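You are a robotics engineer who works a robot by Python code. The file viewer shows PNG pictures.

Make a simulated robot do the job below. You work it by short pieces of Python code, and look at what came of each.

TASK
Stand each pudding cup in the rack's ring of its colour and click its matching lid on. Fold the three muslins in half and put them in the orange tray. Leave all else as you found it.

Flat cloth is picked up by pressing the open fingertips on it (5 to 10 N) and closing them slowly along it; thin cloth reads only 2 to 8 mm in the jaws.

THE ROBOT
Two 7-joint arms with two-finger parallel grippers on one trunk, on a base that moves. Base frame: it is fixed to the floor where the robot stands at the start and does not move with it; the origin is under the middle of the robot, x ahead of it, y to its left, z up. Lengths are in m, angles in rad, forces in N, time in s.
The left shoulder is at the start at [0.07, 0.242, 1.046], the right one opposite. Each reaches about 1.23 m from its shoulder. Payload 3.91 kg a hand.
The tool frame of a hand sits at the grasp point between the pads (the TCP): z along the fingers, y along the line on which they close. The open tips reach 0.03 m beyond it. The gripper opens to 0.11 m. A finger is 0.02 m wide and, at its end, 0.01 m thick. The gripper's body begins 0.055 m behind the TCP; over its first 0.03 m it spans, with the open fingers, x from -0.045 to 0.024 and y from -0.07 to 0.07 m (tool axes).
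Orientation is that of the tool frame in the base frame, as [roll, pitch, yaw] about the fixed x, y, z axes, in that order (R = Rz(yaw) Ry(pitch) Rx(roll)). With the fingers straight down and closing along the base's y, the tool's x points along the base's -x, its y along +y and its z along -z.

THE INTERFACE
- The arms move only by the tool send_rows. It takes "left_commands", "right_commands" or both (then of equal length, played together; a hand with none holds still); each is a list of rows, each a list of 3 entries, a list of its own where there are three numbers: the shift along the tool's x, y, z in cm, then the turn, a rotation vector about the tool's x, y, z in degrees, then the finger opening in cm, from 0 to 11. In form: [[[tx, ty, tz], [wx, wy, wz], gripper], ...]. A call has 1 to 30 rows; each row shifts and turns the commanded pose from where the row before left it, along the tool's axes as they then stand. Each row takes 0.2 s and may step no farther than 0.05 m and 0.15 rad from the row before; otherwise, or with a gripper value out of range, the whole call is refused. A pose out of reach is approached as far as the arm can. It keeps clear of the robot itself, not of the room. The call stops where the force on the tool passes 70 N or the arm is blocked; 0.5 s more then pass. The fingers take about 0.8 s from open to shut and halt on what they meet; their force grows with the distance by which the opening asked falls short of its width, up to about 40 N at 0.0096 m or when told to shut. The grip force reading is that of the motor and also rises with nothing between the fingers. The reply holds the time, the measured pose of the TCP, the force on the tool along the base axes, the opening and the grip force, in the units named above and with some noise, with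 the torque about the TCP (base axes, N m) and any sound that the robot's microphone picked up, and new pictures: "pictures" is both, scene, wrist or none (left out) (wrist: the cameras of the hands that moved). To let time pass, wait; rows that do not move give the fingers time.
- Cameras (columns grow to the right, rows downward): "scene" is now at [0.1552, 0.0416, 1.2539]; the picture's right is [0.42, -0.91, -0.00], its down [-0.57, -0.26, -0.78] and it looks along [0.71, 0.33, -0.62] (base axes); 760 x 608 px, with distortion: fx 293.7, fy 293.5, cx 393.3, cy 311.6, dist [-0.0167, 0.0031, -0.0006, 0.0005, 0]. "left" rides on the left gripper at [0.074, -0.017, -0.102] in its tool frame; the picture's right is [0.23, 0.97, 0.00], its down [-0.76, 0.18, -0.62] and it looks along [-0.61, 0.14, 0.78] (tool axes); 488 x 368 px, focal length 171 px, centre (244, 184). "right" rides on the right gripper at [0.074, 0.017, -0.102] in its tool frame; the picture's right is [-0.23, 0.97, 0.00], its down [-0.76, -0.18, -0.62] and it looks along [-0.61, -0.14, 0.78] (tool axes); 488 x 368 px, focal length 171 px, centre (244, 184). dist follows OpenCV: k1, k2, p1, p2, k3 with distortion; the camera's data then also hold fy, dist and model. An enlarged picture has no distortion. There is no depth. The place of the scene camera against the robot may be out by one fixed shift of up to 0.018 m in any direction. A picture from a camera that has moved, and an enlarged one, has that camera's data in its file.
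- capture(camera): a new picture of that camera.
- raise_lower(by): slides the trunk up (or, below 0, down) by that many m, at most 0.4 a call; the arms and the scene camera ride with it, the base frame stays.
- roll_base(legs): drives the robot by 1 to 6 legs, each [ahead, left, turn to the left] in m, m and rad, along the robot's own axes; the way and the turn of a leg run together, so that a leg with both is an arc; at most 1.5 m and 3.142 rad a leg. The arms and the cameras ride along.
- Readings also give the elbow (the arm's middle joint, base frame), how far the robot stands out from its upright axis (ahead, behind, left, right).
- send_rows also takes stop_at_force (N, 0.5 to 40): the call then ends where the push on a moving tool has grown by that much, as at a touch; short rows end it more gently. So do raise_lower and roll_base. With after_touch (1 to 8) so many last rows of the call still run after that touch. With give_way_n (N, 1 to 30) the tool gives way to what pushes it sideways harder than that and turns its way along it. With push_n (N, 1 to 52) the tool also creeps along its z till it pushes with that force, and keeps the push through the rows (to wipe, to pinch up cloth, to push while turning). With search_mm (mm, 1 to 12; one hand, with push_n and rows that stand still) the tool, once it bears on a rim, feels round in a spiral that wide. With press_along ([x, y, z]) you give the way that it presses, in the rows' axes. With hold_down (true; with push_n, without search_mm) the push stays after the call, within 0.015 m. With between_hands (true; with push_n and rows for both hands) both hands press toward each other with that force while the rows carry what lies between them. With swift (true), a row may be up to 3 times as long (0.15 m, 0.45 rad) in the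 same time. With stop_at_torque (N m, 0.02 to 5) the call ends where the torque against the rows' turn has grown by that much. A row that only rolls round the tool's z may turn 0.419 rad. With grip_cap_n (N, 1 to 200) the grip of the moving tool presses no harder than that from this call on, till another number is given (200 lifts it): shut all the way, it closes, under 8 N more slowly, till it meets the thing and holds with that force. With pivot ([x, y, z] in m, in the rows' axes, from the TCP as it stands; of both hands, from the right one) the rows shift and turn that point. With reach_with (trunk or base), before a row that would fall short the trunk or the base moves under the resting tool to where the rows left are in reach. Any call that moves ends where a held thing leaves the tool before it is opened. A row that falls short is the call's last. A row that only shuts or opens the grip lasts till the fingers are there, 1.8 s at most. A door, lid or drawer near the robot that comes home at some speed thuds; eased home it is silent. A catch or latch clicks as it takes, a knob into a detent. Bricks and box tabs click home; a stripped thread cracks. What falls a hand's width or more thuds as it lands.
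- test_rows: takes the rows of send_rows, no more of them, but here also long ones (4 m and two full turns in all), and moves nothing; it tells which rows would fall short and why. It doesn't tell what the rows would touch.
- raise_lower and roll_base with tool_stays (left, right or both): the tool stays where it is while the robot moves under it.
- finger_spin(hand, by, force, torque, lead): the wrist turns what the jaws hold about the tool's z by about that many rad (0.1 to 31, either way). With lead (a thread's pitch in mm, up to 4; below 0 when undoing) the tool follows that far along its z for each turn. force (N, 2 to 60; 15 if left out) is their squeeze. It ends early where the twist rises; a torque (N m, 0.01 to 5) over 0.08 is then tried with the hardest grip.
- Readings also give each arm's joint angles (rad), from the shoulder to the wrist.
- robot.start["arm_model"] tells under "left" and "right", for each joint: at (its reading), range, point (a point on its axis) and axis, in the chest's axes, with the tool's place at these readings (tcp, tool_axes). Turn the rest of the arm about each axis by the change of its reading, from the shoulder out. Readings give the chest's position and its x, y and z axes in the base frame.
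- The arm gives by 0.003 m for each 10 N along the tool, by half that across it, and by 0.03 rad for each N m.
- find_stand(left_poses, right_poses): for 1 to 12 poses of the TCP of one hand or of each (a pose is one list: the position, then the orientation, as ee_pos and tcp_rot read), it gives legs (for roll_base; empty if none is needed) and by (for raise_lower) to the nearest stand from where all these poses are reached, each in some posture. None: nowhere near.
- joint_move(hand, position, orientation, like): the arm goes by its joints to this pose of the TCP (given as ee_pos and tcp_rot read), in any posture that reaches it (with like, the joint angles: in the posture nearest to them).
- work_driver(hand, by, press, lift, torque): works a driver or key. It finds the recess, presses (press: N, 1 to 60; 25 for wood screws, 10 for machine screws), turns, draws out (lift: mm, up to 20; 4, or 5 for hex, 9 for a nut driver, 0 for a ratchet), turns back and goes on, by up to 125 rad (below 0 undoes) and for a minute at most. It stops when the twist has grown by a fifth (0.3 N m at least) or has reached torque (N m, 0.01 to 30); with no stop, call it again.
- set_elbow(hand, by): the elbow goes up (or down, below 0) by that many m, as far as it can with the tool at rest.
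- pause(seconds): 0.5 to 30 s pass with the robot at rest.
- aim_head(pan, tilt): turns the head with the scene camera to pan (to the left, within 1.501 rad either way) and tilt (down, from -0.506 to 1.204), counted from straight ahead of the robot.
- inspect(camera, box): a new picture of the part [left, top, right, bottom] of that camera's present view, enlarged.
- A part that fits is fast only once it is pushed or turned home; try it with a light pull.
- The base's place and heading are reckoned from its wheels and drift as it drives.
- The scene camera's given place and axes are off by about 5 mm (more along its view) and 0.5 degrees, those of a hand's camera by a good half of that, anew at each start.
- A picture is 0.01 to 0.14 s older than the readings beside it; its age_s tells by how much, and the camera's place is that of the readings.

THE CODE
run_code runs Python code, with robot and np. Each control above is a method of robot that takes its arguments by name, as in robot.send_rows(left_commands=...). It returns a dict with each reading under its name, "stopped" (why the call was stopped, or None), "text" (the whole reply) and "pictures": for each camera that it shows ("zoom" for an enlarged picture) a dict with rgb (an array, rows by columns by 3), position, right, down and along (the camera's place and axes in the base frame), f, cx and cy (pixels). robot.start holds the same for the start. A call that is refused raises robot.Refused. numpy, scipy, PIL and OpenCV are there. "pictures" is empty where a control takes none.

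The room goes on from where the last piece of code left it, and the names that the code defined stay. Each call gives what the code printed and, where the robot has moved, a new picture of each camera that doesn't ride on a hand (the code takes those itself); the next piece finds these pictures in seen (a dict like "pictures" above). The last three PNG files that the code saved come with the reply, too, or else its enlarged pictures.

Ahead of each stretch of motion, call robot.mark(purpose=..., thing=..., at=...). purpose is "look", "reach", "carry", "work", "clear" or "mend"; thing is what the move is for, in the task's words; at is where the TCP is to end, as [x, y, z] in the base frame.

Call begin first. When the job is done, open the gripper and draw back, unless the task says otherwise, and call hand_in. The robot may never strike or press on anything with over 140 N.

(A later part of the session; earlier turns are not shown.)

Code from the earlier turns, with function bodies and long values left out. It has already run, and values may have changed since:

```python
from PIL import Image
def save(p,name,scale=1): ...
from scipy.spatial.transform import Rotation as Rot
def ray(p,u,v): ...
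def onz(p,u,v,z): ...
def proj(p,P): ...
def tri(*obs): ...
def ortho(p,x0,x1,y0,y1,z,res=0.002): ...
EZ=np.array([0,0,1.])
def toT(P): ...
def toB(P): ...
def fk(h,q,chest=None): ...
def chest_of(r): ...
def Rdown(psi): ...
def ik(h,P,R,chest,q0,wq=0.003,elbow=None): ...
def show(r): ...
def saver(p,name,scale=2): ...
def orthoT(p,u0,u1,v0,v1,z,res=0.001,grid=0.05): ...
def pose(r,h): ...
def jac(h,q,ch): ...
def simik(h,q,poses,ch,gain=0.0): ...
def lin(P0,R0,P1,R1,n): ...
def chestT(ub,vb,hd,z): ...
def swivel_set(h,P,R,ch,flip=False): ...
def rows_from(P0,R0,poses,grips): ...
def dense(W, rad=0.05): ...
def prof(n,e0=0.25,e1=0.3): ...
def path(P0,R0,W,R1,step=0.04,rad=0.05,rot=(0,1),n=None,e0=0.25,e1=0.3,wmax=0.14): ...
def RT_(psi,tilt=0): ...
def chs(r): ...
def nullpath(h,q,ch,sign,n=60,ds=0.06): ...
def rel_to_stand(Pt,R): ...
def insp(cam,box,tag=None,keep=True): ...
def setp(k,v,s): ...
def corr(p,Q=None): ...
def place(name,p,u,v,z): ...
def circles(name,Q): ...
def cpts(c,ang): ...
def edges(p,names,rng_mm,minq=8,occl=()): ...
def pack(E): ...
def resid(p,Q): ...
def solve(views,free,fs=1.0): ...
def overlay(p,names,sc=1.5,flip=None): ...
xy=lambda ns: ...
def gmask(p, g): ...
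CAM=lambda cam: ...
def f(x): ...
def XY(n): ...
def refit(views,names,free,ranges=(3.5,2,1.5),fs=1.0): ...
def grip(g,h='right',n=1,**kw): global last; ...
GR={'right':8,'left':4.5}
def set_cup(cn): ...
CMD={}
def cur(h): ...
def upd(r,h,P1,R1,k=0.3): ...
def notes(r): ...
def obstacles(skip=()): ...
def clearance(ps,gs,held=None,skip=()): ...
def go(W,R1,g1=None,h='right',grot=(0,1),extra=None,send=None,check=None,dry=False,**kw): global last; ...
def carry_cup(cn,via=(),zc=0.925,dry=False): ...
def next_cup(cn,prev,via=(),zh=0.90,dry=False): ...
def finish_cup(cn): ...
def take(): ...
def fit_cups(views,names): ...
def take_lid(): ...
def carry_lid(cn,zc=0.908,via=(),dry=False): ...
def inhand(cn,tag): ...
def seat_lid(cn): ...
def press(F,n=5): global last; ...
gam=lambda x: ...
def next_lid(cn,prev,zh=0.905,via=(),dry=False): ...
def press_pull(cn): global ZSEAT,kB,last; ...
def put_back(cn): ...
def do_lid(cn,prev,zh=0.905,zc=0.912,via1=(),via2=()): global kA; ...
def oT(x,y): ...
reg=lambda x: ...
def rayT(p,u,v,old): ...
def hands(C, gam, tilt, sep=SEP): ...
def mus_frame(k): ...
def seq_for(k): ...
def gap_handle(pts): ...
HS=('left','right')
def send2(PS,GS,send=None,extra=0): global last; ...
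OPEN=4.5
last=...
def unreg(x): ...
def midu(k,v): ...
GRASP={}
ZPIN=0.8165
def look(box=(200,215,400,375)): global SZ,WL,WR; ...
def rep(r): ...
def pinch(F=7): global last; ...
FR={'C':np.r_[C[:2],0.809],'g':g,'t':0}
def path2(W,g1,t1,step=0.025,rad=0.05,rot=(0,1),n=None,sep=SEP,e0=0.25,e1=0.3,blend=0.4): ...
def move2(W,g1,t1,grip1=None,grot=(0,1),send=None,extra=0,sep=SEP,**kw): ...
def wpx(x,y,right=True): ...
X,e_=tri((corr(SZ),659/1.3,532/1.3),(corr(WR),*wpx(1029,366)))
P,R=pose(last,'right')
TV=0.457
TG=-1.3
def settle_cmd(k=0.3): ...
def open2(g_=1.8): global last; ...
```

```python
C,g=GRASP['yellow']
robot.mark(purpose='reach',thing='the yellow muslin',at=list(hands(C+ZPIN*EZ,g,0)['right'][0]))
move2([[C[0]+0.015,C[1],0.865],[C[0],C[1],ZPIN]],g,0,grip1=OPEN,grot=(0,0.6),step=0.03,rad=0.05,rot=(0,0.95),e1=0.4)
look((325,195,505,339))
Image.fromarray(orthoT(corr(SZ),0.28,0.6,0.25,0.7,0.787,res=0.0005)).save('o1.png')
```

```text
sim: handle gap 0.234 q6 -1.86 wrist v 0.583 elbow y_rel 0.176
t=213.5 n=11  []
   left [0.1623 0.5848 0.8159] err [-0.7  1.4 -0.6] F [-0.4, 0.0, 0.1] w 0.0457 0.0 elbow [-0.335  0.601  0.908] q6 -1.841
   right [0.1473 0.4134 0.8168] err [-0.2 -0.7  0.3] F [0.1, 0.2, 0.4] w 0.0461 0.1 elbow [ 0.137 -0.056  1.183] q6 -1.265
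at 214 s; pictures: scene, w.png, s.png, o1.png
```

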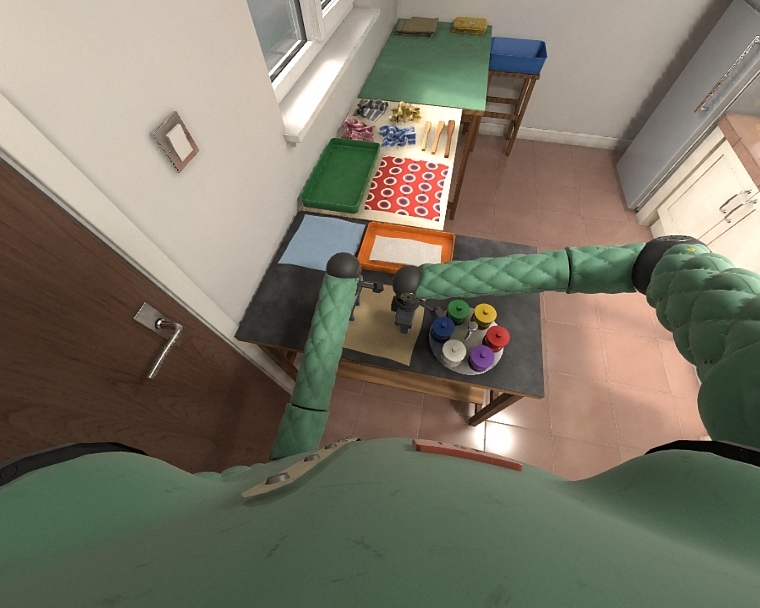

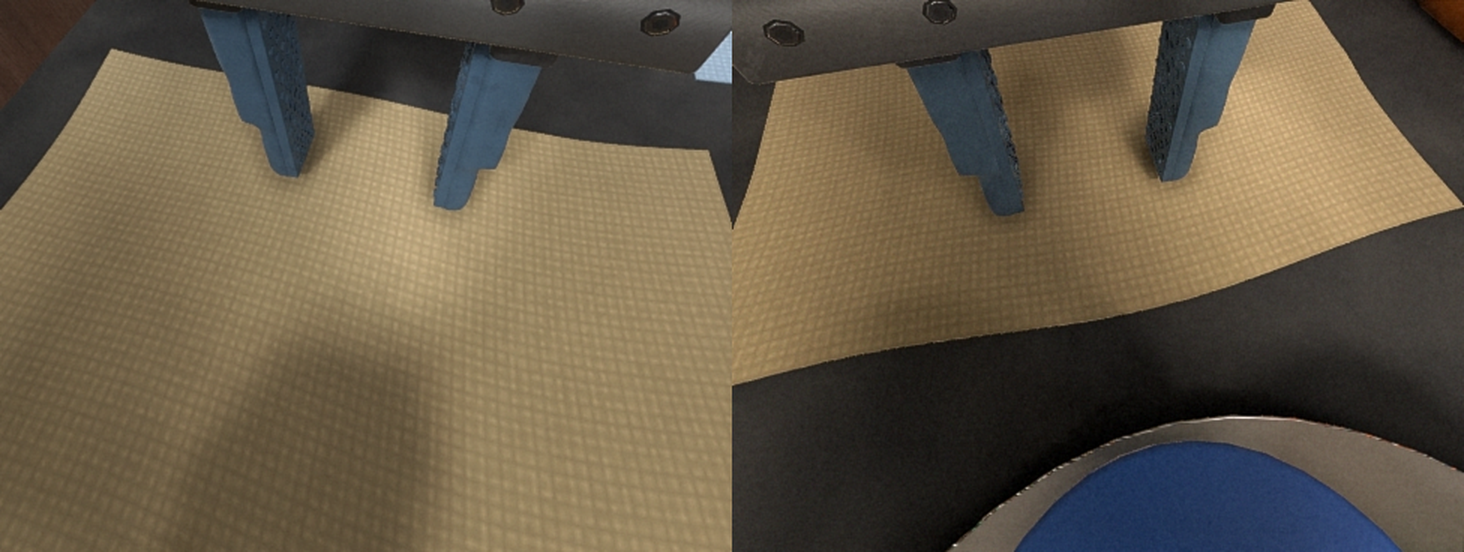

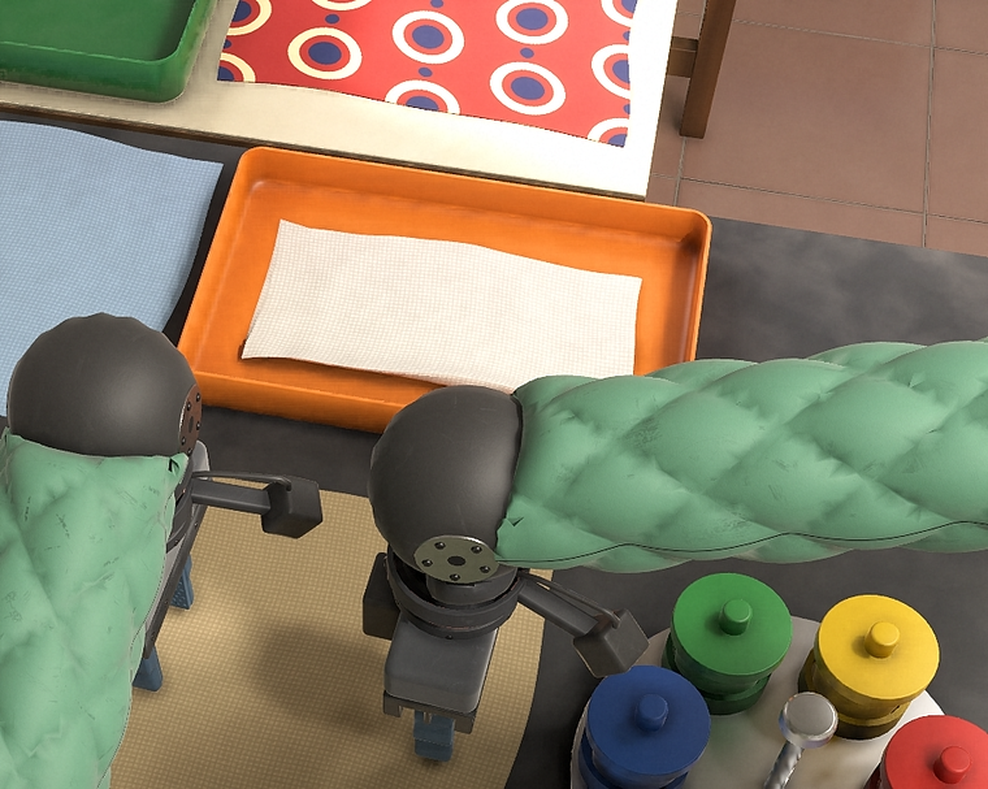

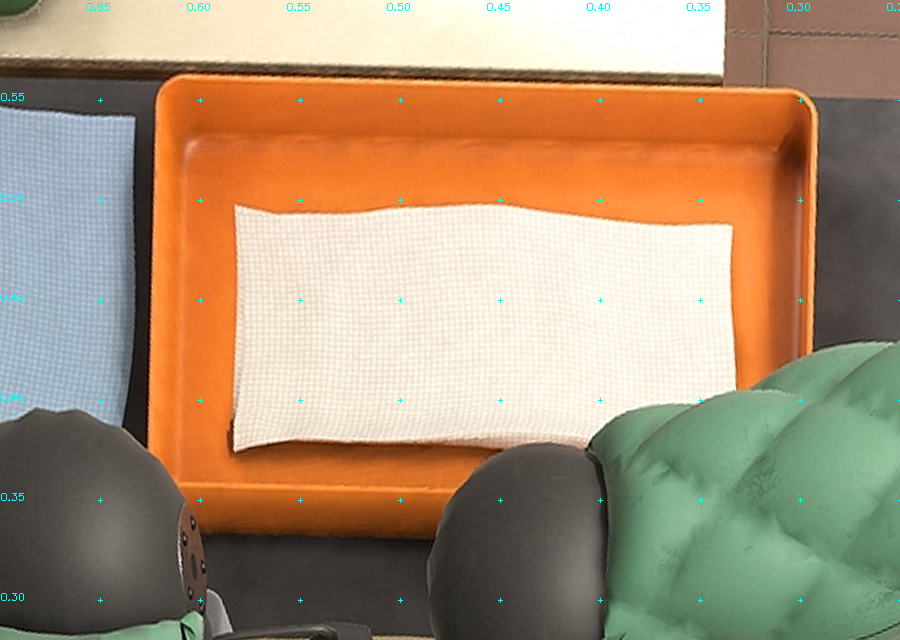

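```python
def pinch_here(k):
    C,g=GRASP[k]
    robot.mark(purpose='work',thing=f'the {k} muslin',at=list(hands(C+0.811*EZ,g,0)['right'][0]))
    pinch()
    sp=np.linalg.norm((pose(last,'left')[0]-pose(last,'right')[0])[:2])/2;print('half separation',sp)
    FR.update(C=np.r_[C[:2],0.809],g=g,t=0,sep=sp)
    assert all(0.001<last[h+'_grip_width']<0.009 for h in HS)
    return sp-0.0008
sp=pinch_here('yellow');look((325,195,505,339))
```

```text
t=219.1  []
   left [0.1622 0.5841 0.8112] F [-0.9, -0.6, 5.2] w 0.0018 39.5
   right [0.1476 0.4145 0.811 ] F [-0.9, -0.2, 9.1] w 0.0018 40.4
half separation 0.08512922529895359
at 219 s; pictures: scene, w.png, s.png
```

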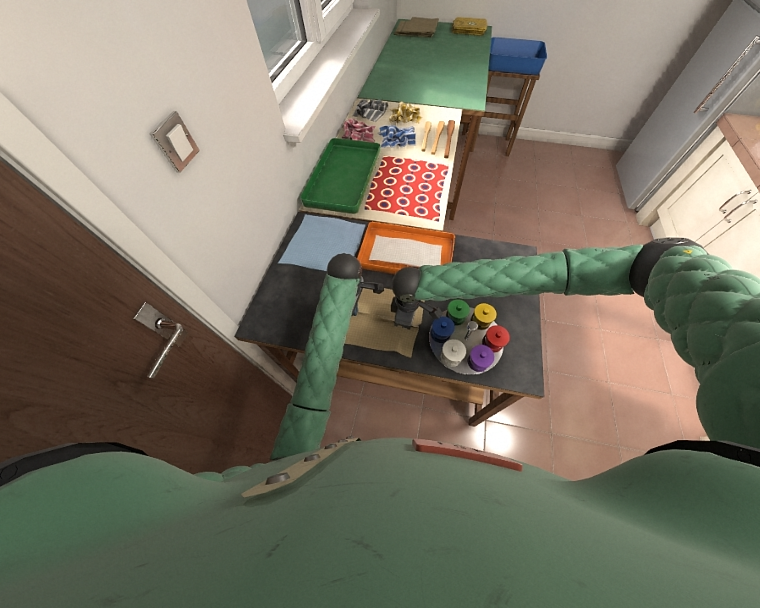

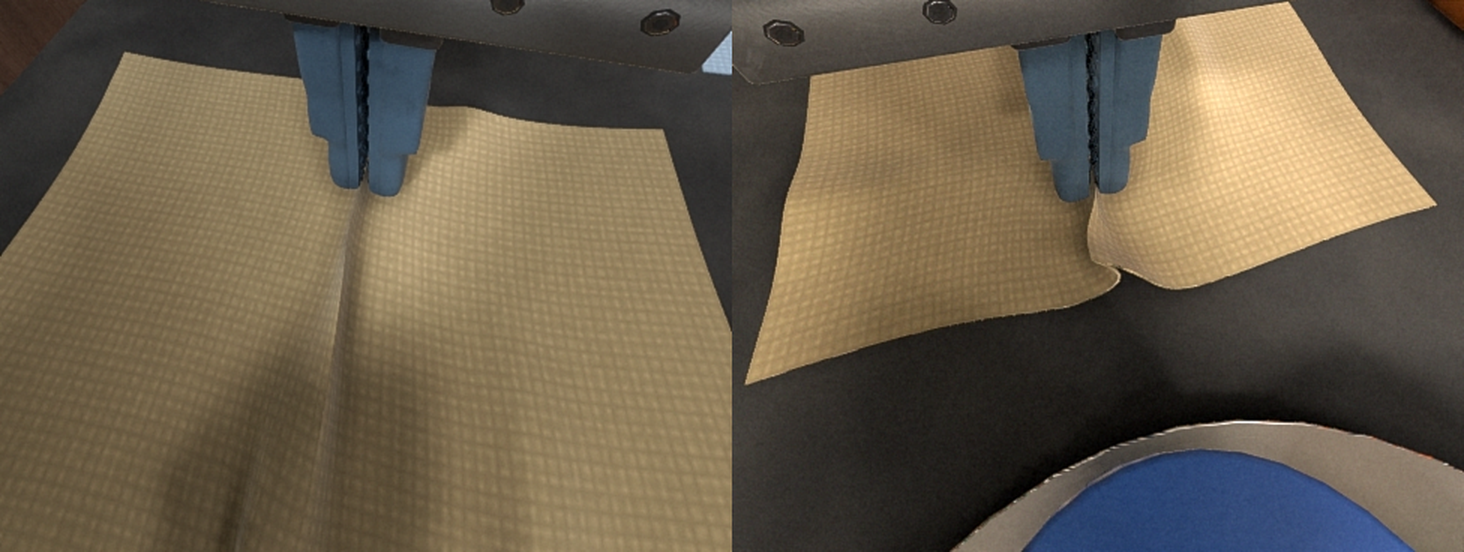

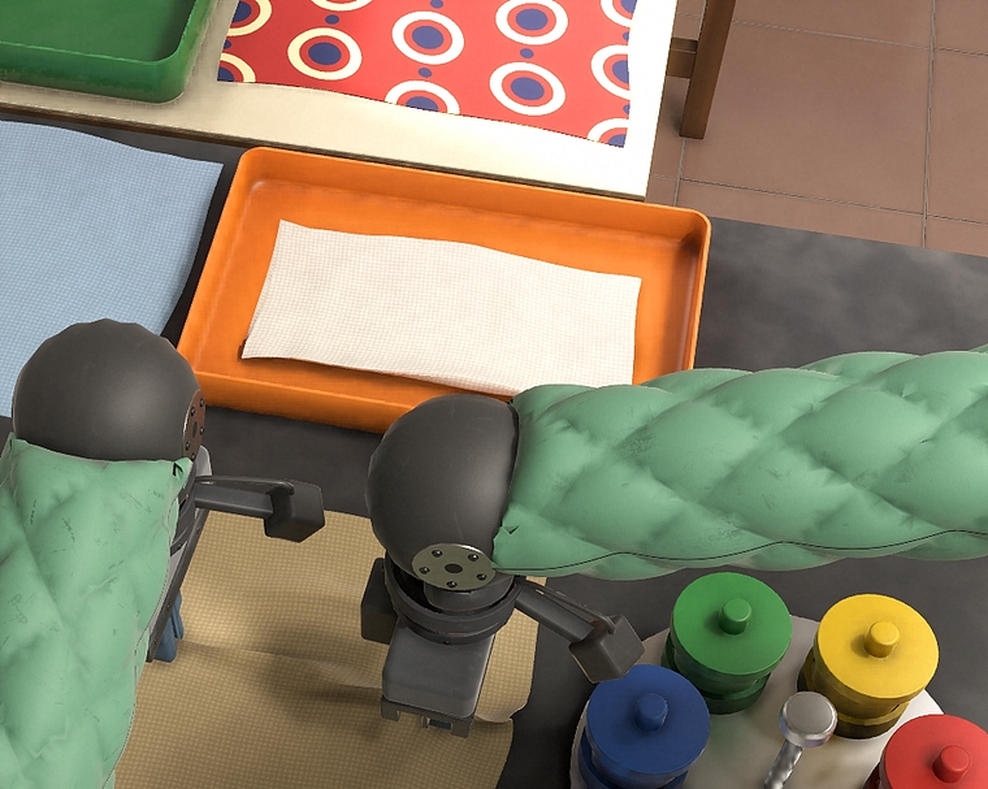

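```python
robot.mark(purpose='carry',thing='the yellow muslin',at=list(hands([0.38,TV,0.832],TG,25)['right'][0]))
move2([[C[0],C[1],0.975],[0.42,0.465,0.975],[0.501,TV,0.957]],TG,20,step=0.025,rad=[0.07,0.05],rot=(0.02,0.3),sep=sp,e0=0.25,e1=0.3)
look((325,160,505,304))
```

```text
sim: handle gap 0.224 q6 -1.85 wrist v 0.586 elbow y_rel 0.149
t=224.8 n=26  []
   left [0.5039 0.5413 0.9552] err [ 0.9  0.3 -1.8] F [-0.7, -0.3, -0.2] w 0.0018 39.8 elbow [-0.056  0.57   1.017] q6 -1.546
   right [0.4989 0.3721 0.9576] err [ 0.  -0.6  0.6] F [-0.1, 0.6, 0.2] w 0.0018 39.7 elbow [ 0.192 -0.046  1.296] q6 -1.161
at 226 s; pictures: scene, w.png, s.png
```

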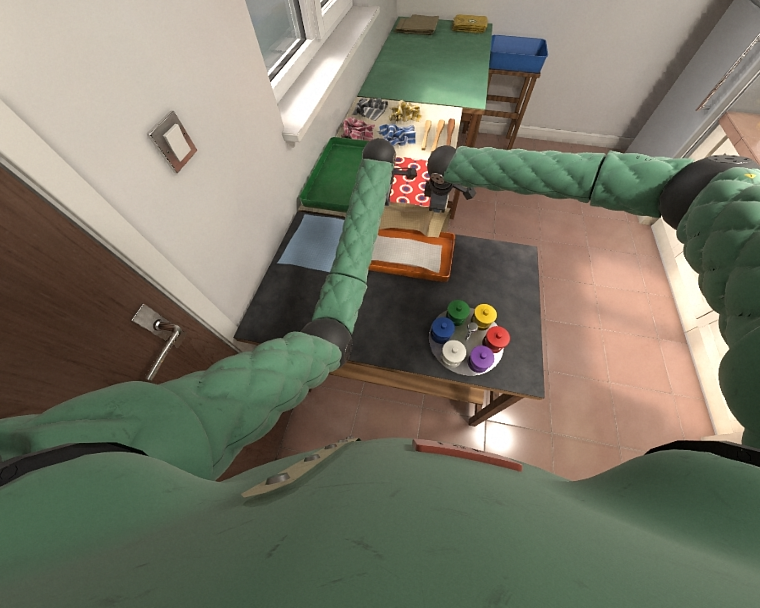

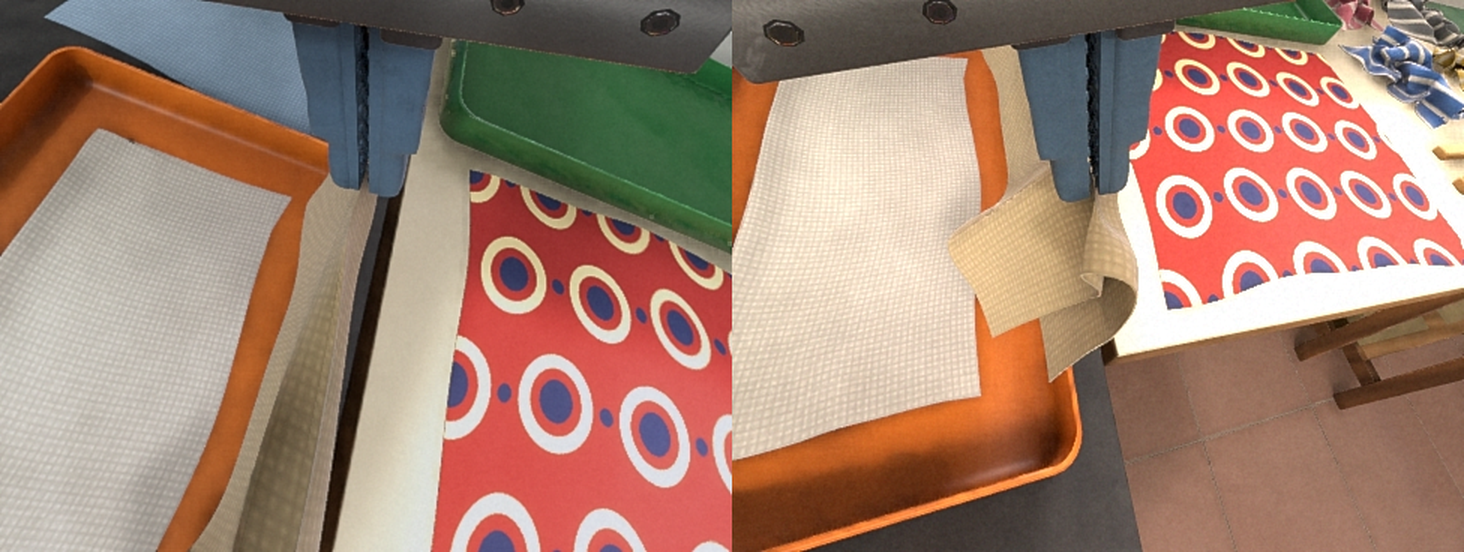

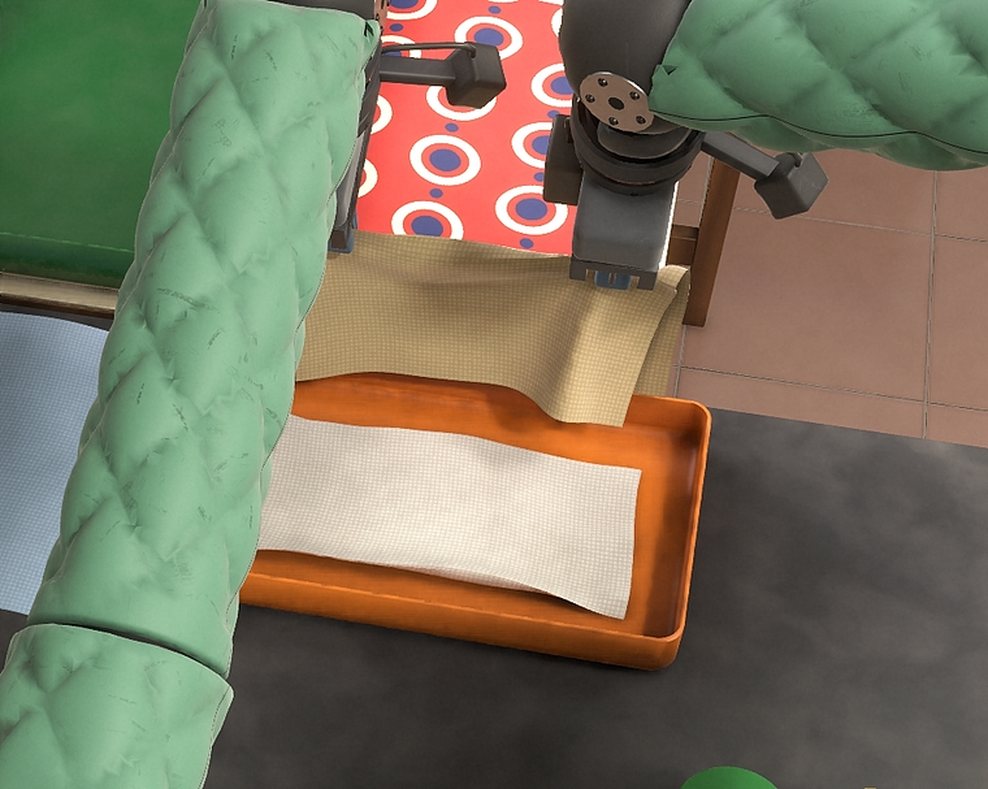

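```python
look((325,160,505,304));WR['cam']='right'
for nm,s_,w_ in[('flare',(556,422),(947,242)),('near corner',(623,426),(995,336))]:
    X,e_=tri((corr(SZ),s_[0]/1.3,s_[1]/1.3),(corr(WR),*wpx(*w_)));print(nm,toT(X),e_)
print('far corner',toT(onz(corr(WR),*wpx(1050,382),0.815)))
P,R=pose(last,'right');print('tip',toT(P+0.03*R[:,2]))
print('bench edge',toT(onz(corr(SZ),640/1.3,385/1.3,0.78)),toT(onz(corr(WR),*wpx(1113,352),0.78)))
```

```text
flare [0.4717 0.3934 0.8361] [0.0008, 0.0008]
near corner [0.4933 0.3507 0.8184] [0.0002, 0.0002]
far corner [0.5174 0.3267 0.815 ]
tip [0.5091 0.372  0.9294]
bench edge [0.5704 0.3414 0.78  ] [0.5686 0.3387 0.78  ]
at 226 s; pictures: w.png, s.png
```

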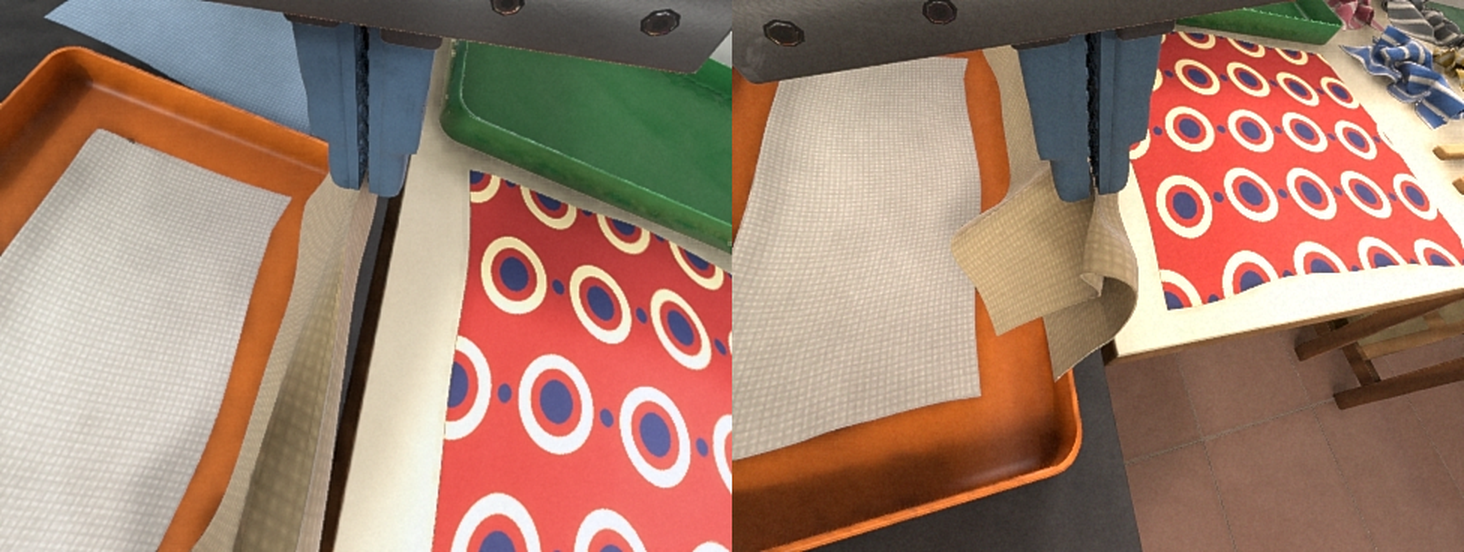

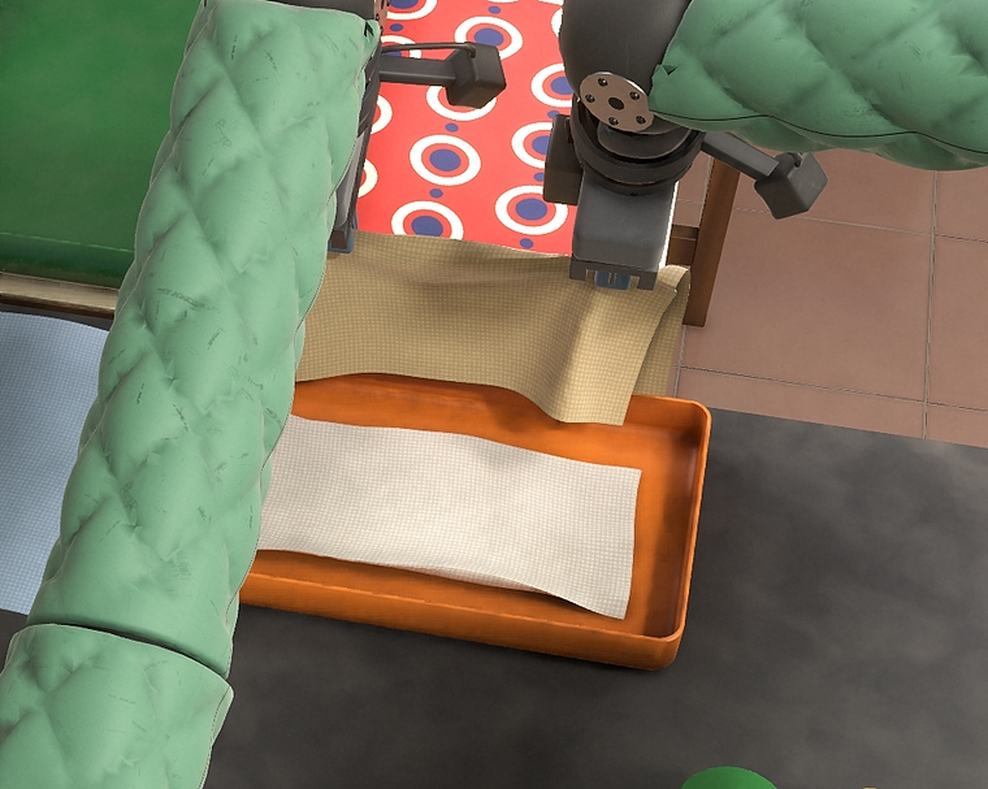

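```python
settle_cmd()
move2([[0.495,TV,0.929],[0.42,TV,0.890],[0.372,TV,0.832]],TG,25,step=0.013,rad=0.04,sep=sp)
look((325,180,505,324))
```

```text
sim: handle gap 0.228 q6 -1.53 wrist v 0.543 elbow y_rel 0.149
t=230.1 n=19  []
   left [0.3739 0.5413 0.8308] err [ 0.  -0.  -1.2] F [-0.6, 0.0, -0.2] w 0.0018 39.8 elbow [-0.21   0.569  0.935] q6 -1.353
   right [0.3699 0.3728 0.8321] err [-0.2  0.   0.1] F [0.2, 0.9, 0.5] w 0.0018 40.0 elbow [ 0.156 -0.062  1.222] q6 -1.131
at 230 s; pictures: scene, w.png, s.png
```

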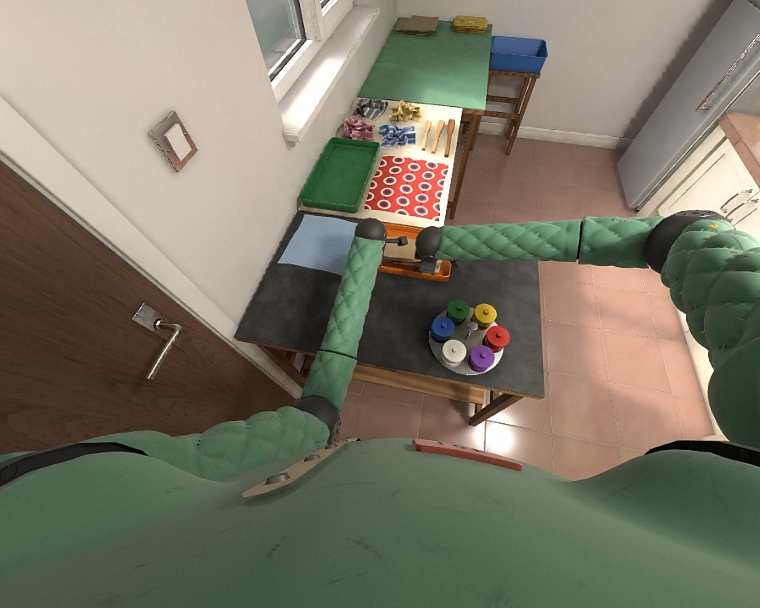

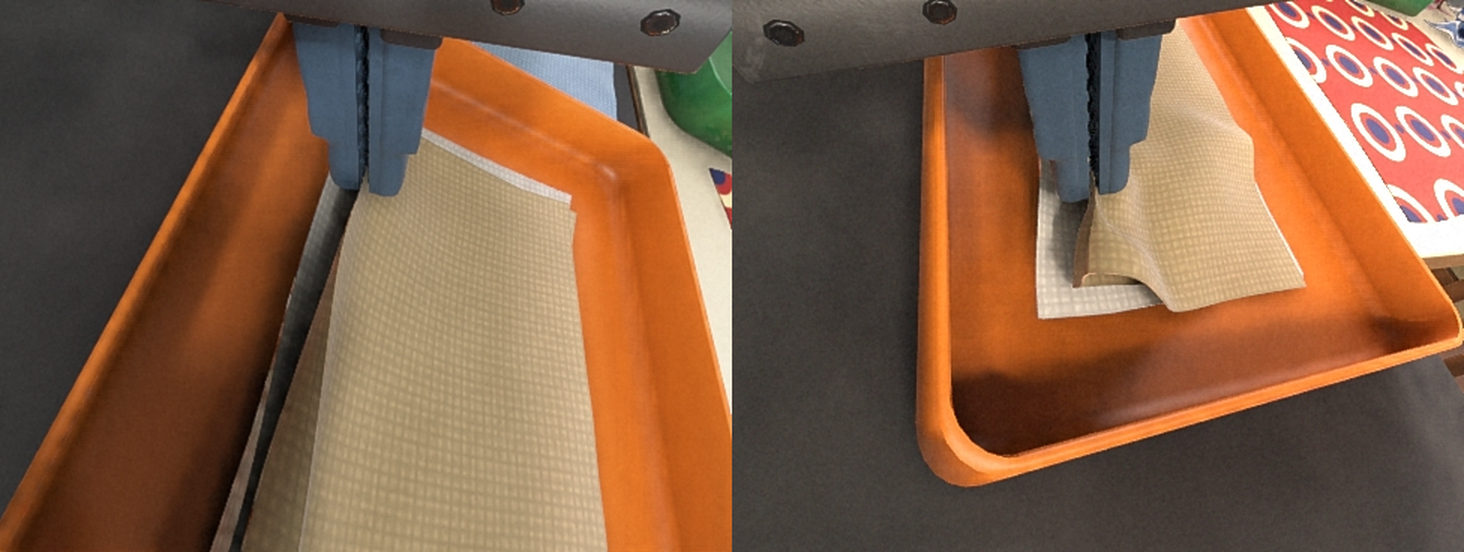

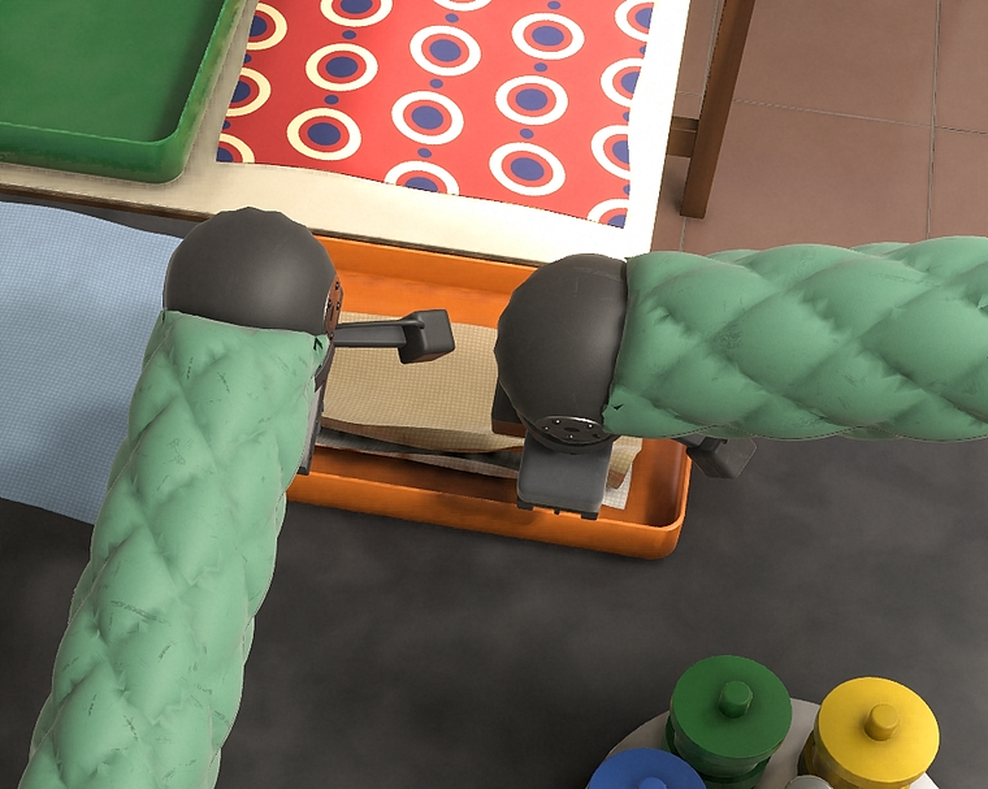

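```python
move2([[0.365,TV,0.830]],TG,25,n=2,sep=sp)
robot.mark(purpose='clear',thing='the yellow muslin',at=list(hands([0.345,TV,0.88],TG,22)['right'][0]))
open2(1.5)
move2([[0.354,TV,0.852],[0.345,TV+0.005,0.88]],TG,22,step=0.018,sep=0.085)
look((325,180,505,324))
```

```text
sim: handle gap 0.233 q6 -1.35 wrist v 0.543 elbow y_rel 0.174
t=231.2 n=2  []
   left [0.367  0.5419 0.8296] err [-0.2  0.6 -0.4] F [-0.5, -0.4, -0.3] w 0.0018 40.4 elbow [-0.216  0.567  0.933] q6 -1.354
   right [0.3631 0.3723 0.8299] err [ 0.1 -0.4 -0.1] F [-0.1, 1.1, 0.2] w 0.0018 39.9 elbow [ 0.155 -0.063  1.22 ] q6 -1.136
t=231.7  []
   left [0.3671 0.5421 0.8291] F [-0.8, 0.1, -0.2] w 0.0148 0.0
   right [0.3632 0.3724 0.8303] F [0.0, 0.4, 0.4] w 0.0148 0.1
sim: handle gap 0.234 q6 -1.51 wrist v 0.548 elbow y_rel 0.174
t=232.9 n=4  []
   left [0.3468 0.5474 0.88  ] err [-0.3  0.3  0. ] F [-0.7, 0.1, -0.3] w 0.0148 0.0 elbow [-0.217  0.572  0.933] q6 -1.51
   right [0.3434 0.3764 0.8807] err [ 0.5 -0.4  0.7] F [0.1, 0.2, 0.4] w 0.0148 0.0 elbow [ 0.159 -0.077  1.244] q6 -1.21
at 233 s; pictures: scene, w.png, s.png
```

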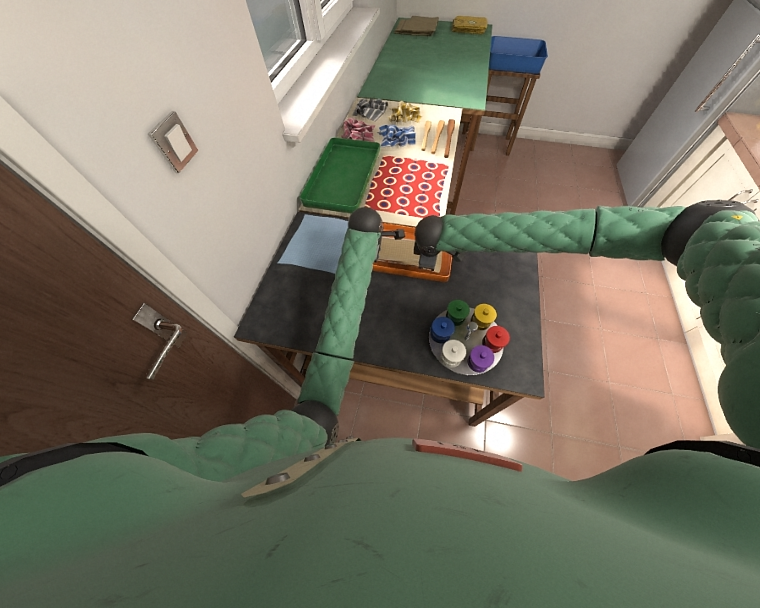

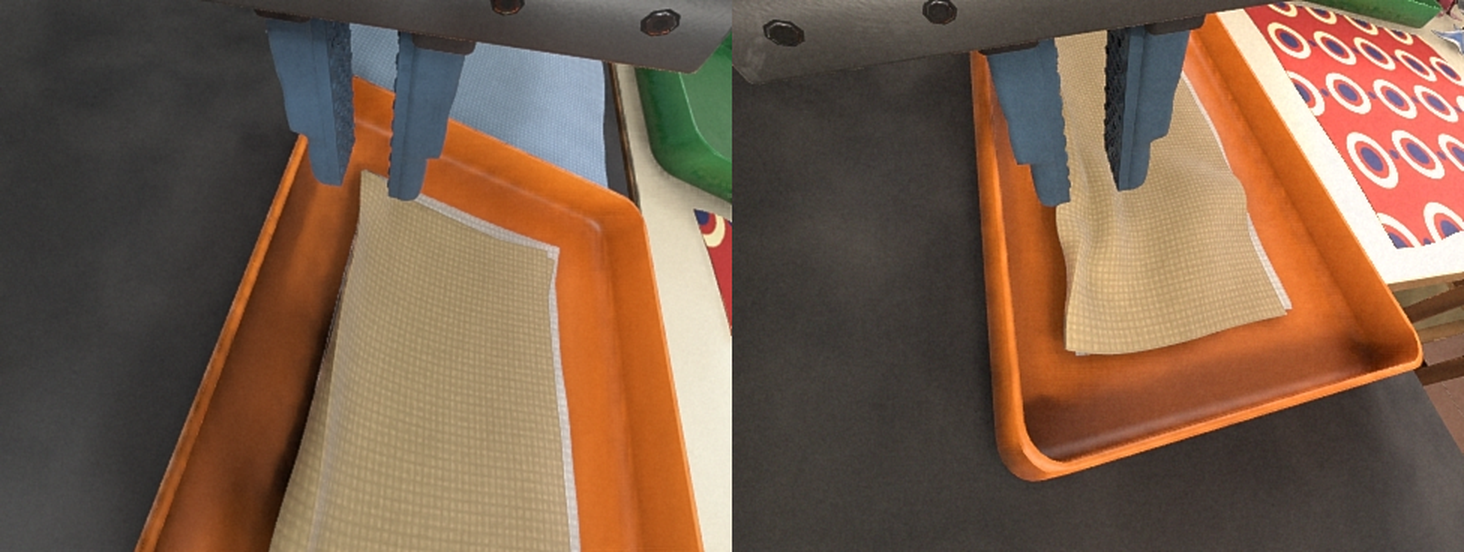

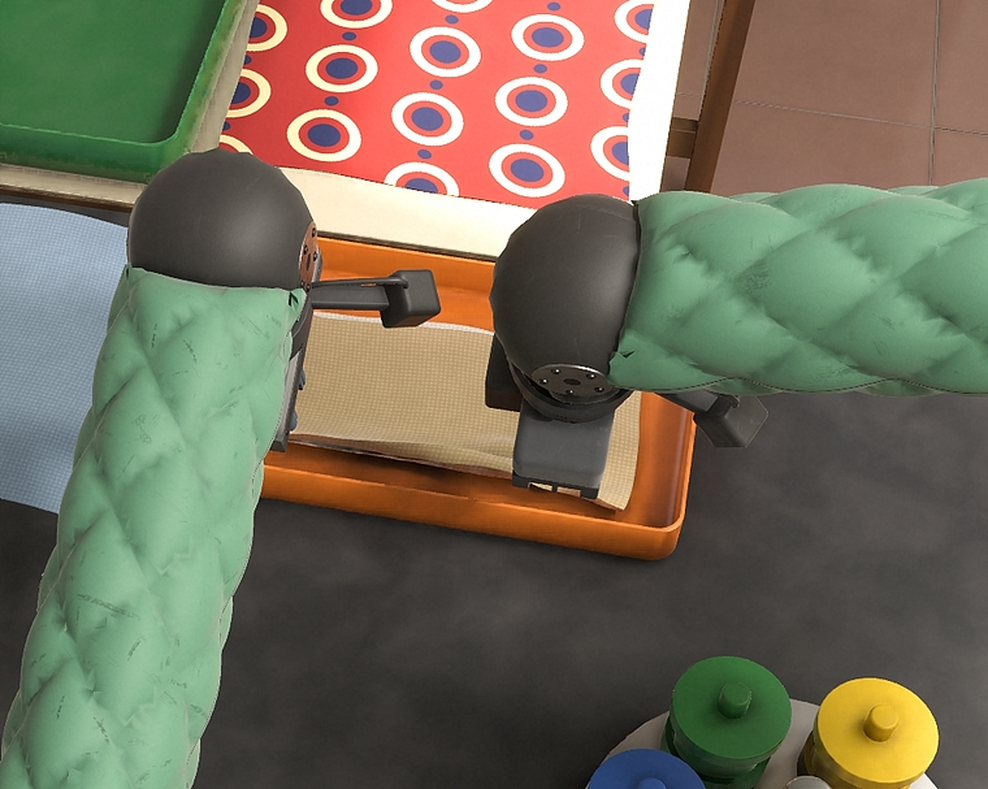

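```python
Sn=dict(seen['scene']);Sn['cam']='scene'
o,d_=rayT(Sn,283,134,False);sill=o+d_*(0.938-o[1])/d_[1];print('sill begins',sill);assert sill[0]>0.56
C,g=GRASP['blue']
robot.mark(purpose='reach',thing='the blue muslin',at=list(hands(C+ZPIN*EZ,g,0)['right'][0]))
move2([[C[0]-0.005,C[1]-0.005,0.875],[C[0],C[1],ZPIN]],g,0,grip1=OPEN,grot=(0,0.6),step=0.03,rad=0.045,rot=(0,0.85),e1=0.4)
look((260,170,480,346))
Image.fromarray(orthoT(corr(SZ),0.28,0.6,0.25,0.7,0.792,res=0.0005)).save('o1.png')
```

```text
sill begins [0.6854 0.938  1.0207]
sim: handle gap 0.072 q6 -1.71 wrist v 0.852 elbow y_rel 0.180
t=237.5 n=17  []
   left [0.4378 0.8524 0.8153] err [ 0.2  0.2 -1.2] F [-0.5, 0.1, 0.0] w 0.0448 0.0 elbow [-0.06   0.735  1.032] q6 -1.606
   right [0.4261 0.6846 0.8154] err [-0.6  1.7 -1.1] F [0.1, 0.1, 0.3] w 0.0441 0.2 elbow [0.152 0.294 1.195] q6 -1.222
at 237 s; pictures: scene, w.png, s.png, o1.png
```

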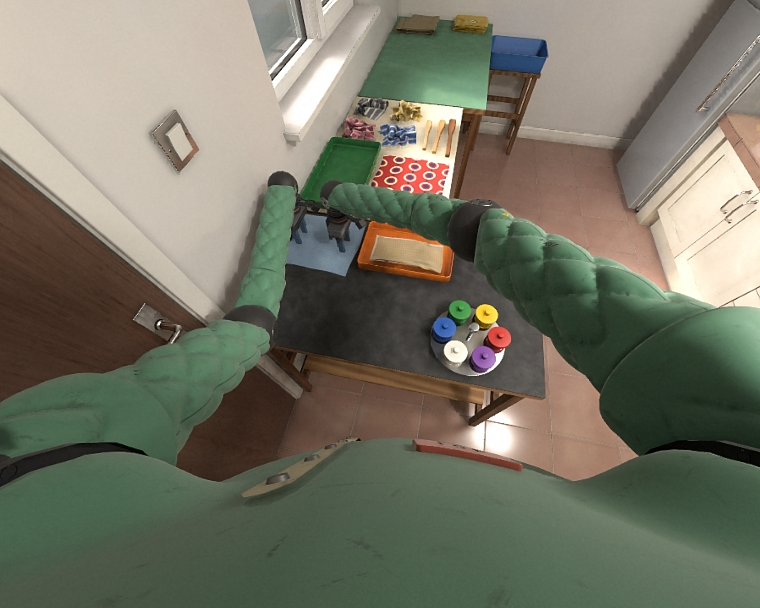

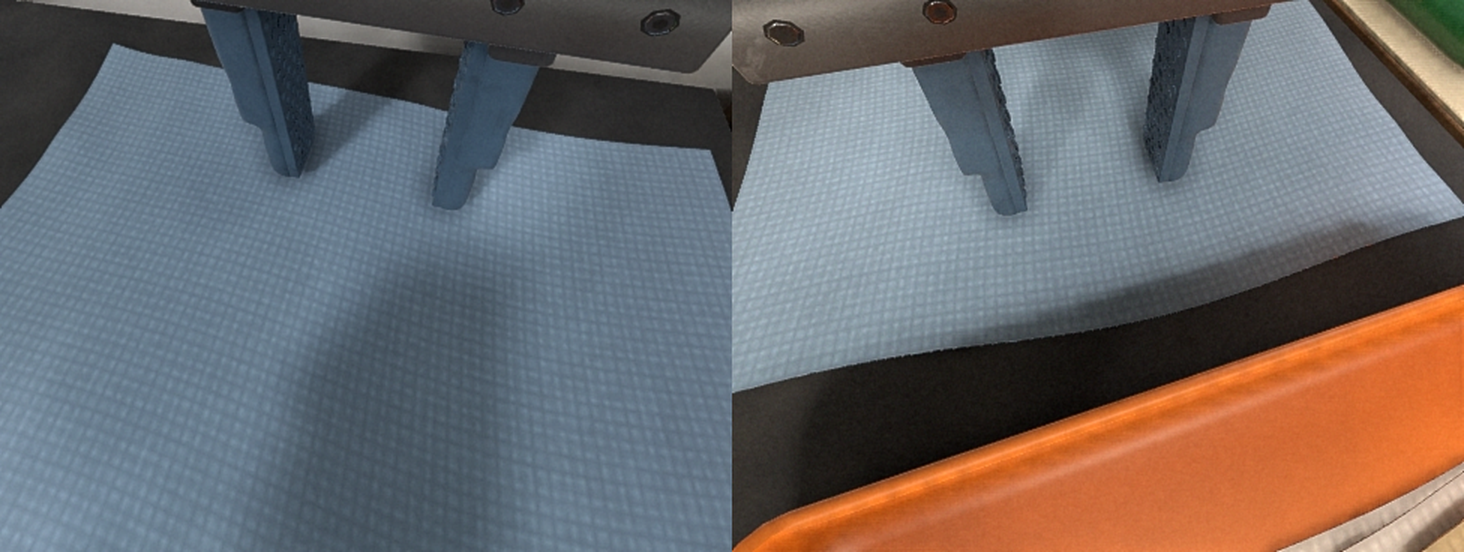

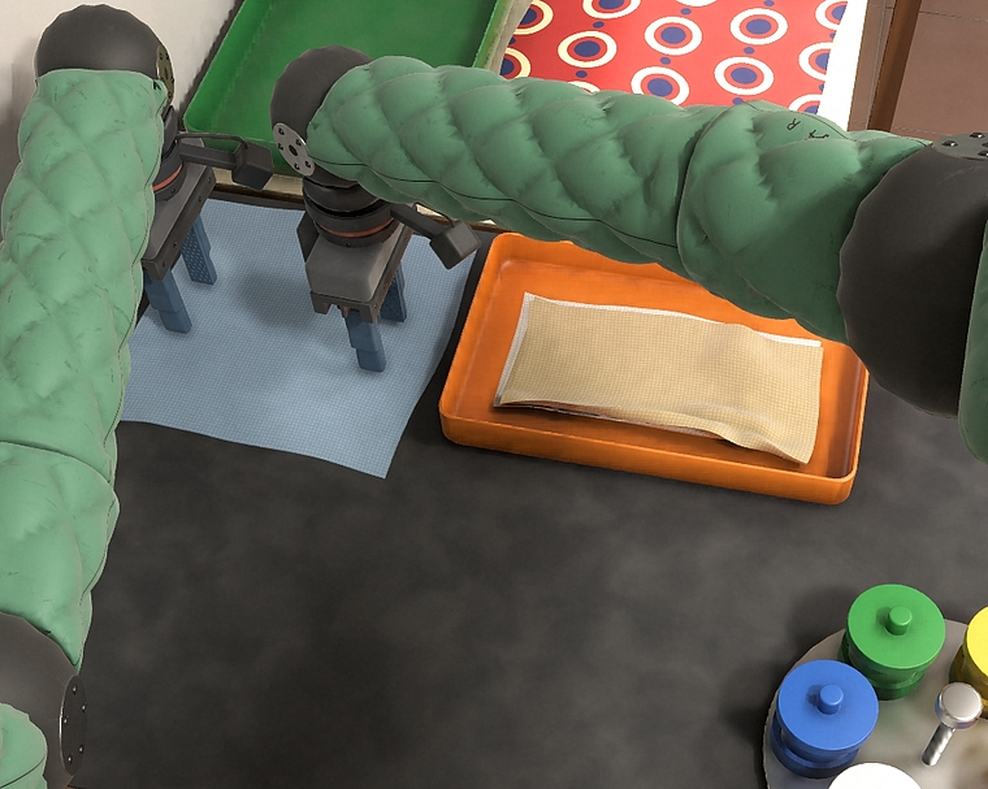

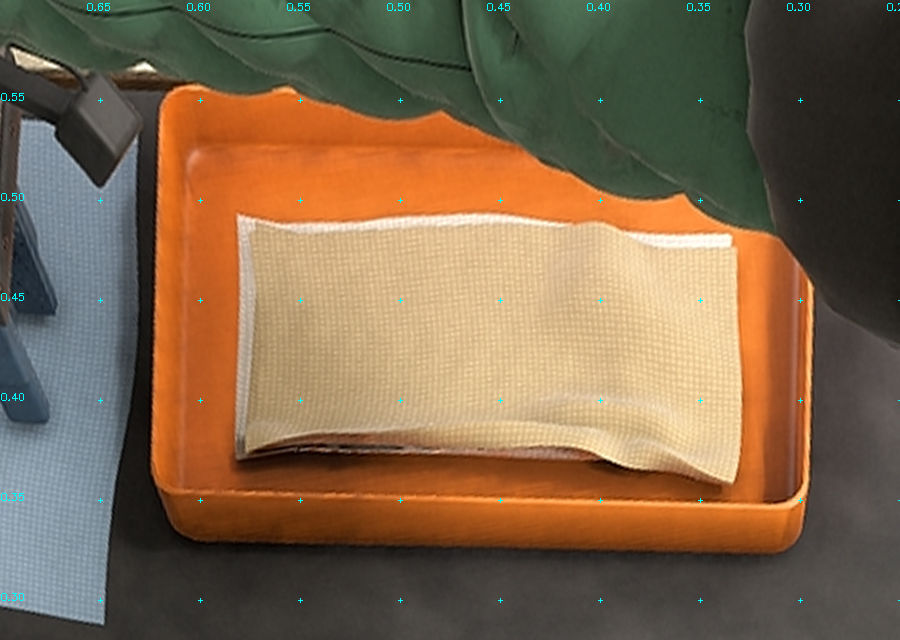

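```python
sp=pinch_here('blue');look((260,170,480,346))
```

```text
t=243.1  []
   left [0.4378 0.8524 0.8112] F [-4.0, -2.5, 8.0] w 0.0016 39.8
   right [0.4275 0.6844 0.8113] F [1.7, 2.0, 4.6] w 0.0018 39.7
half separation 0.0841671699654919
at 243 s; pictures: scene, w.png, s.png
```

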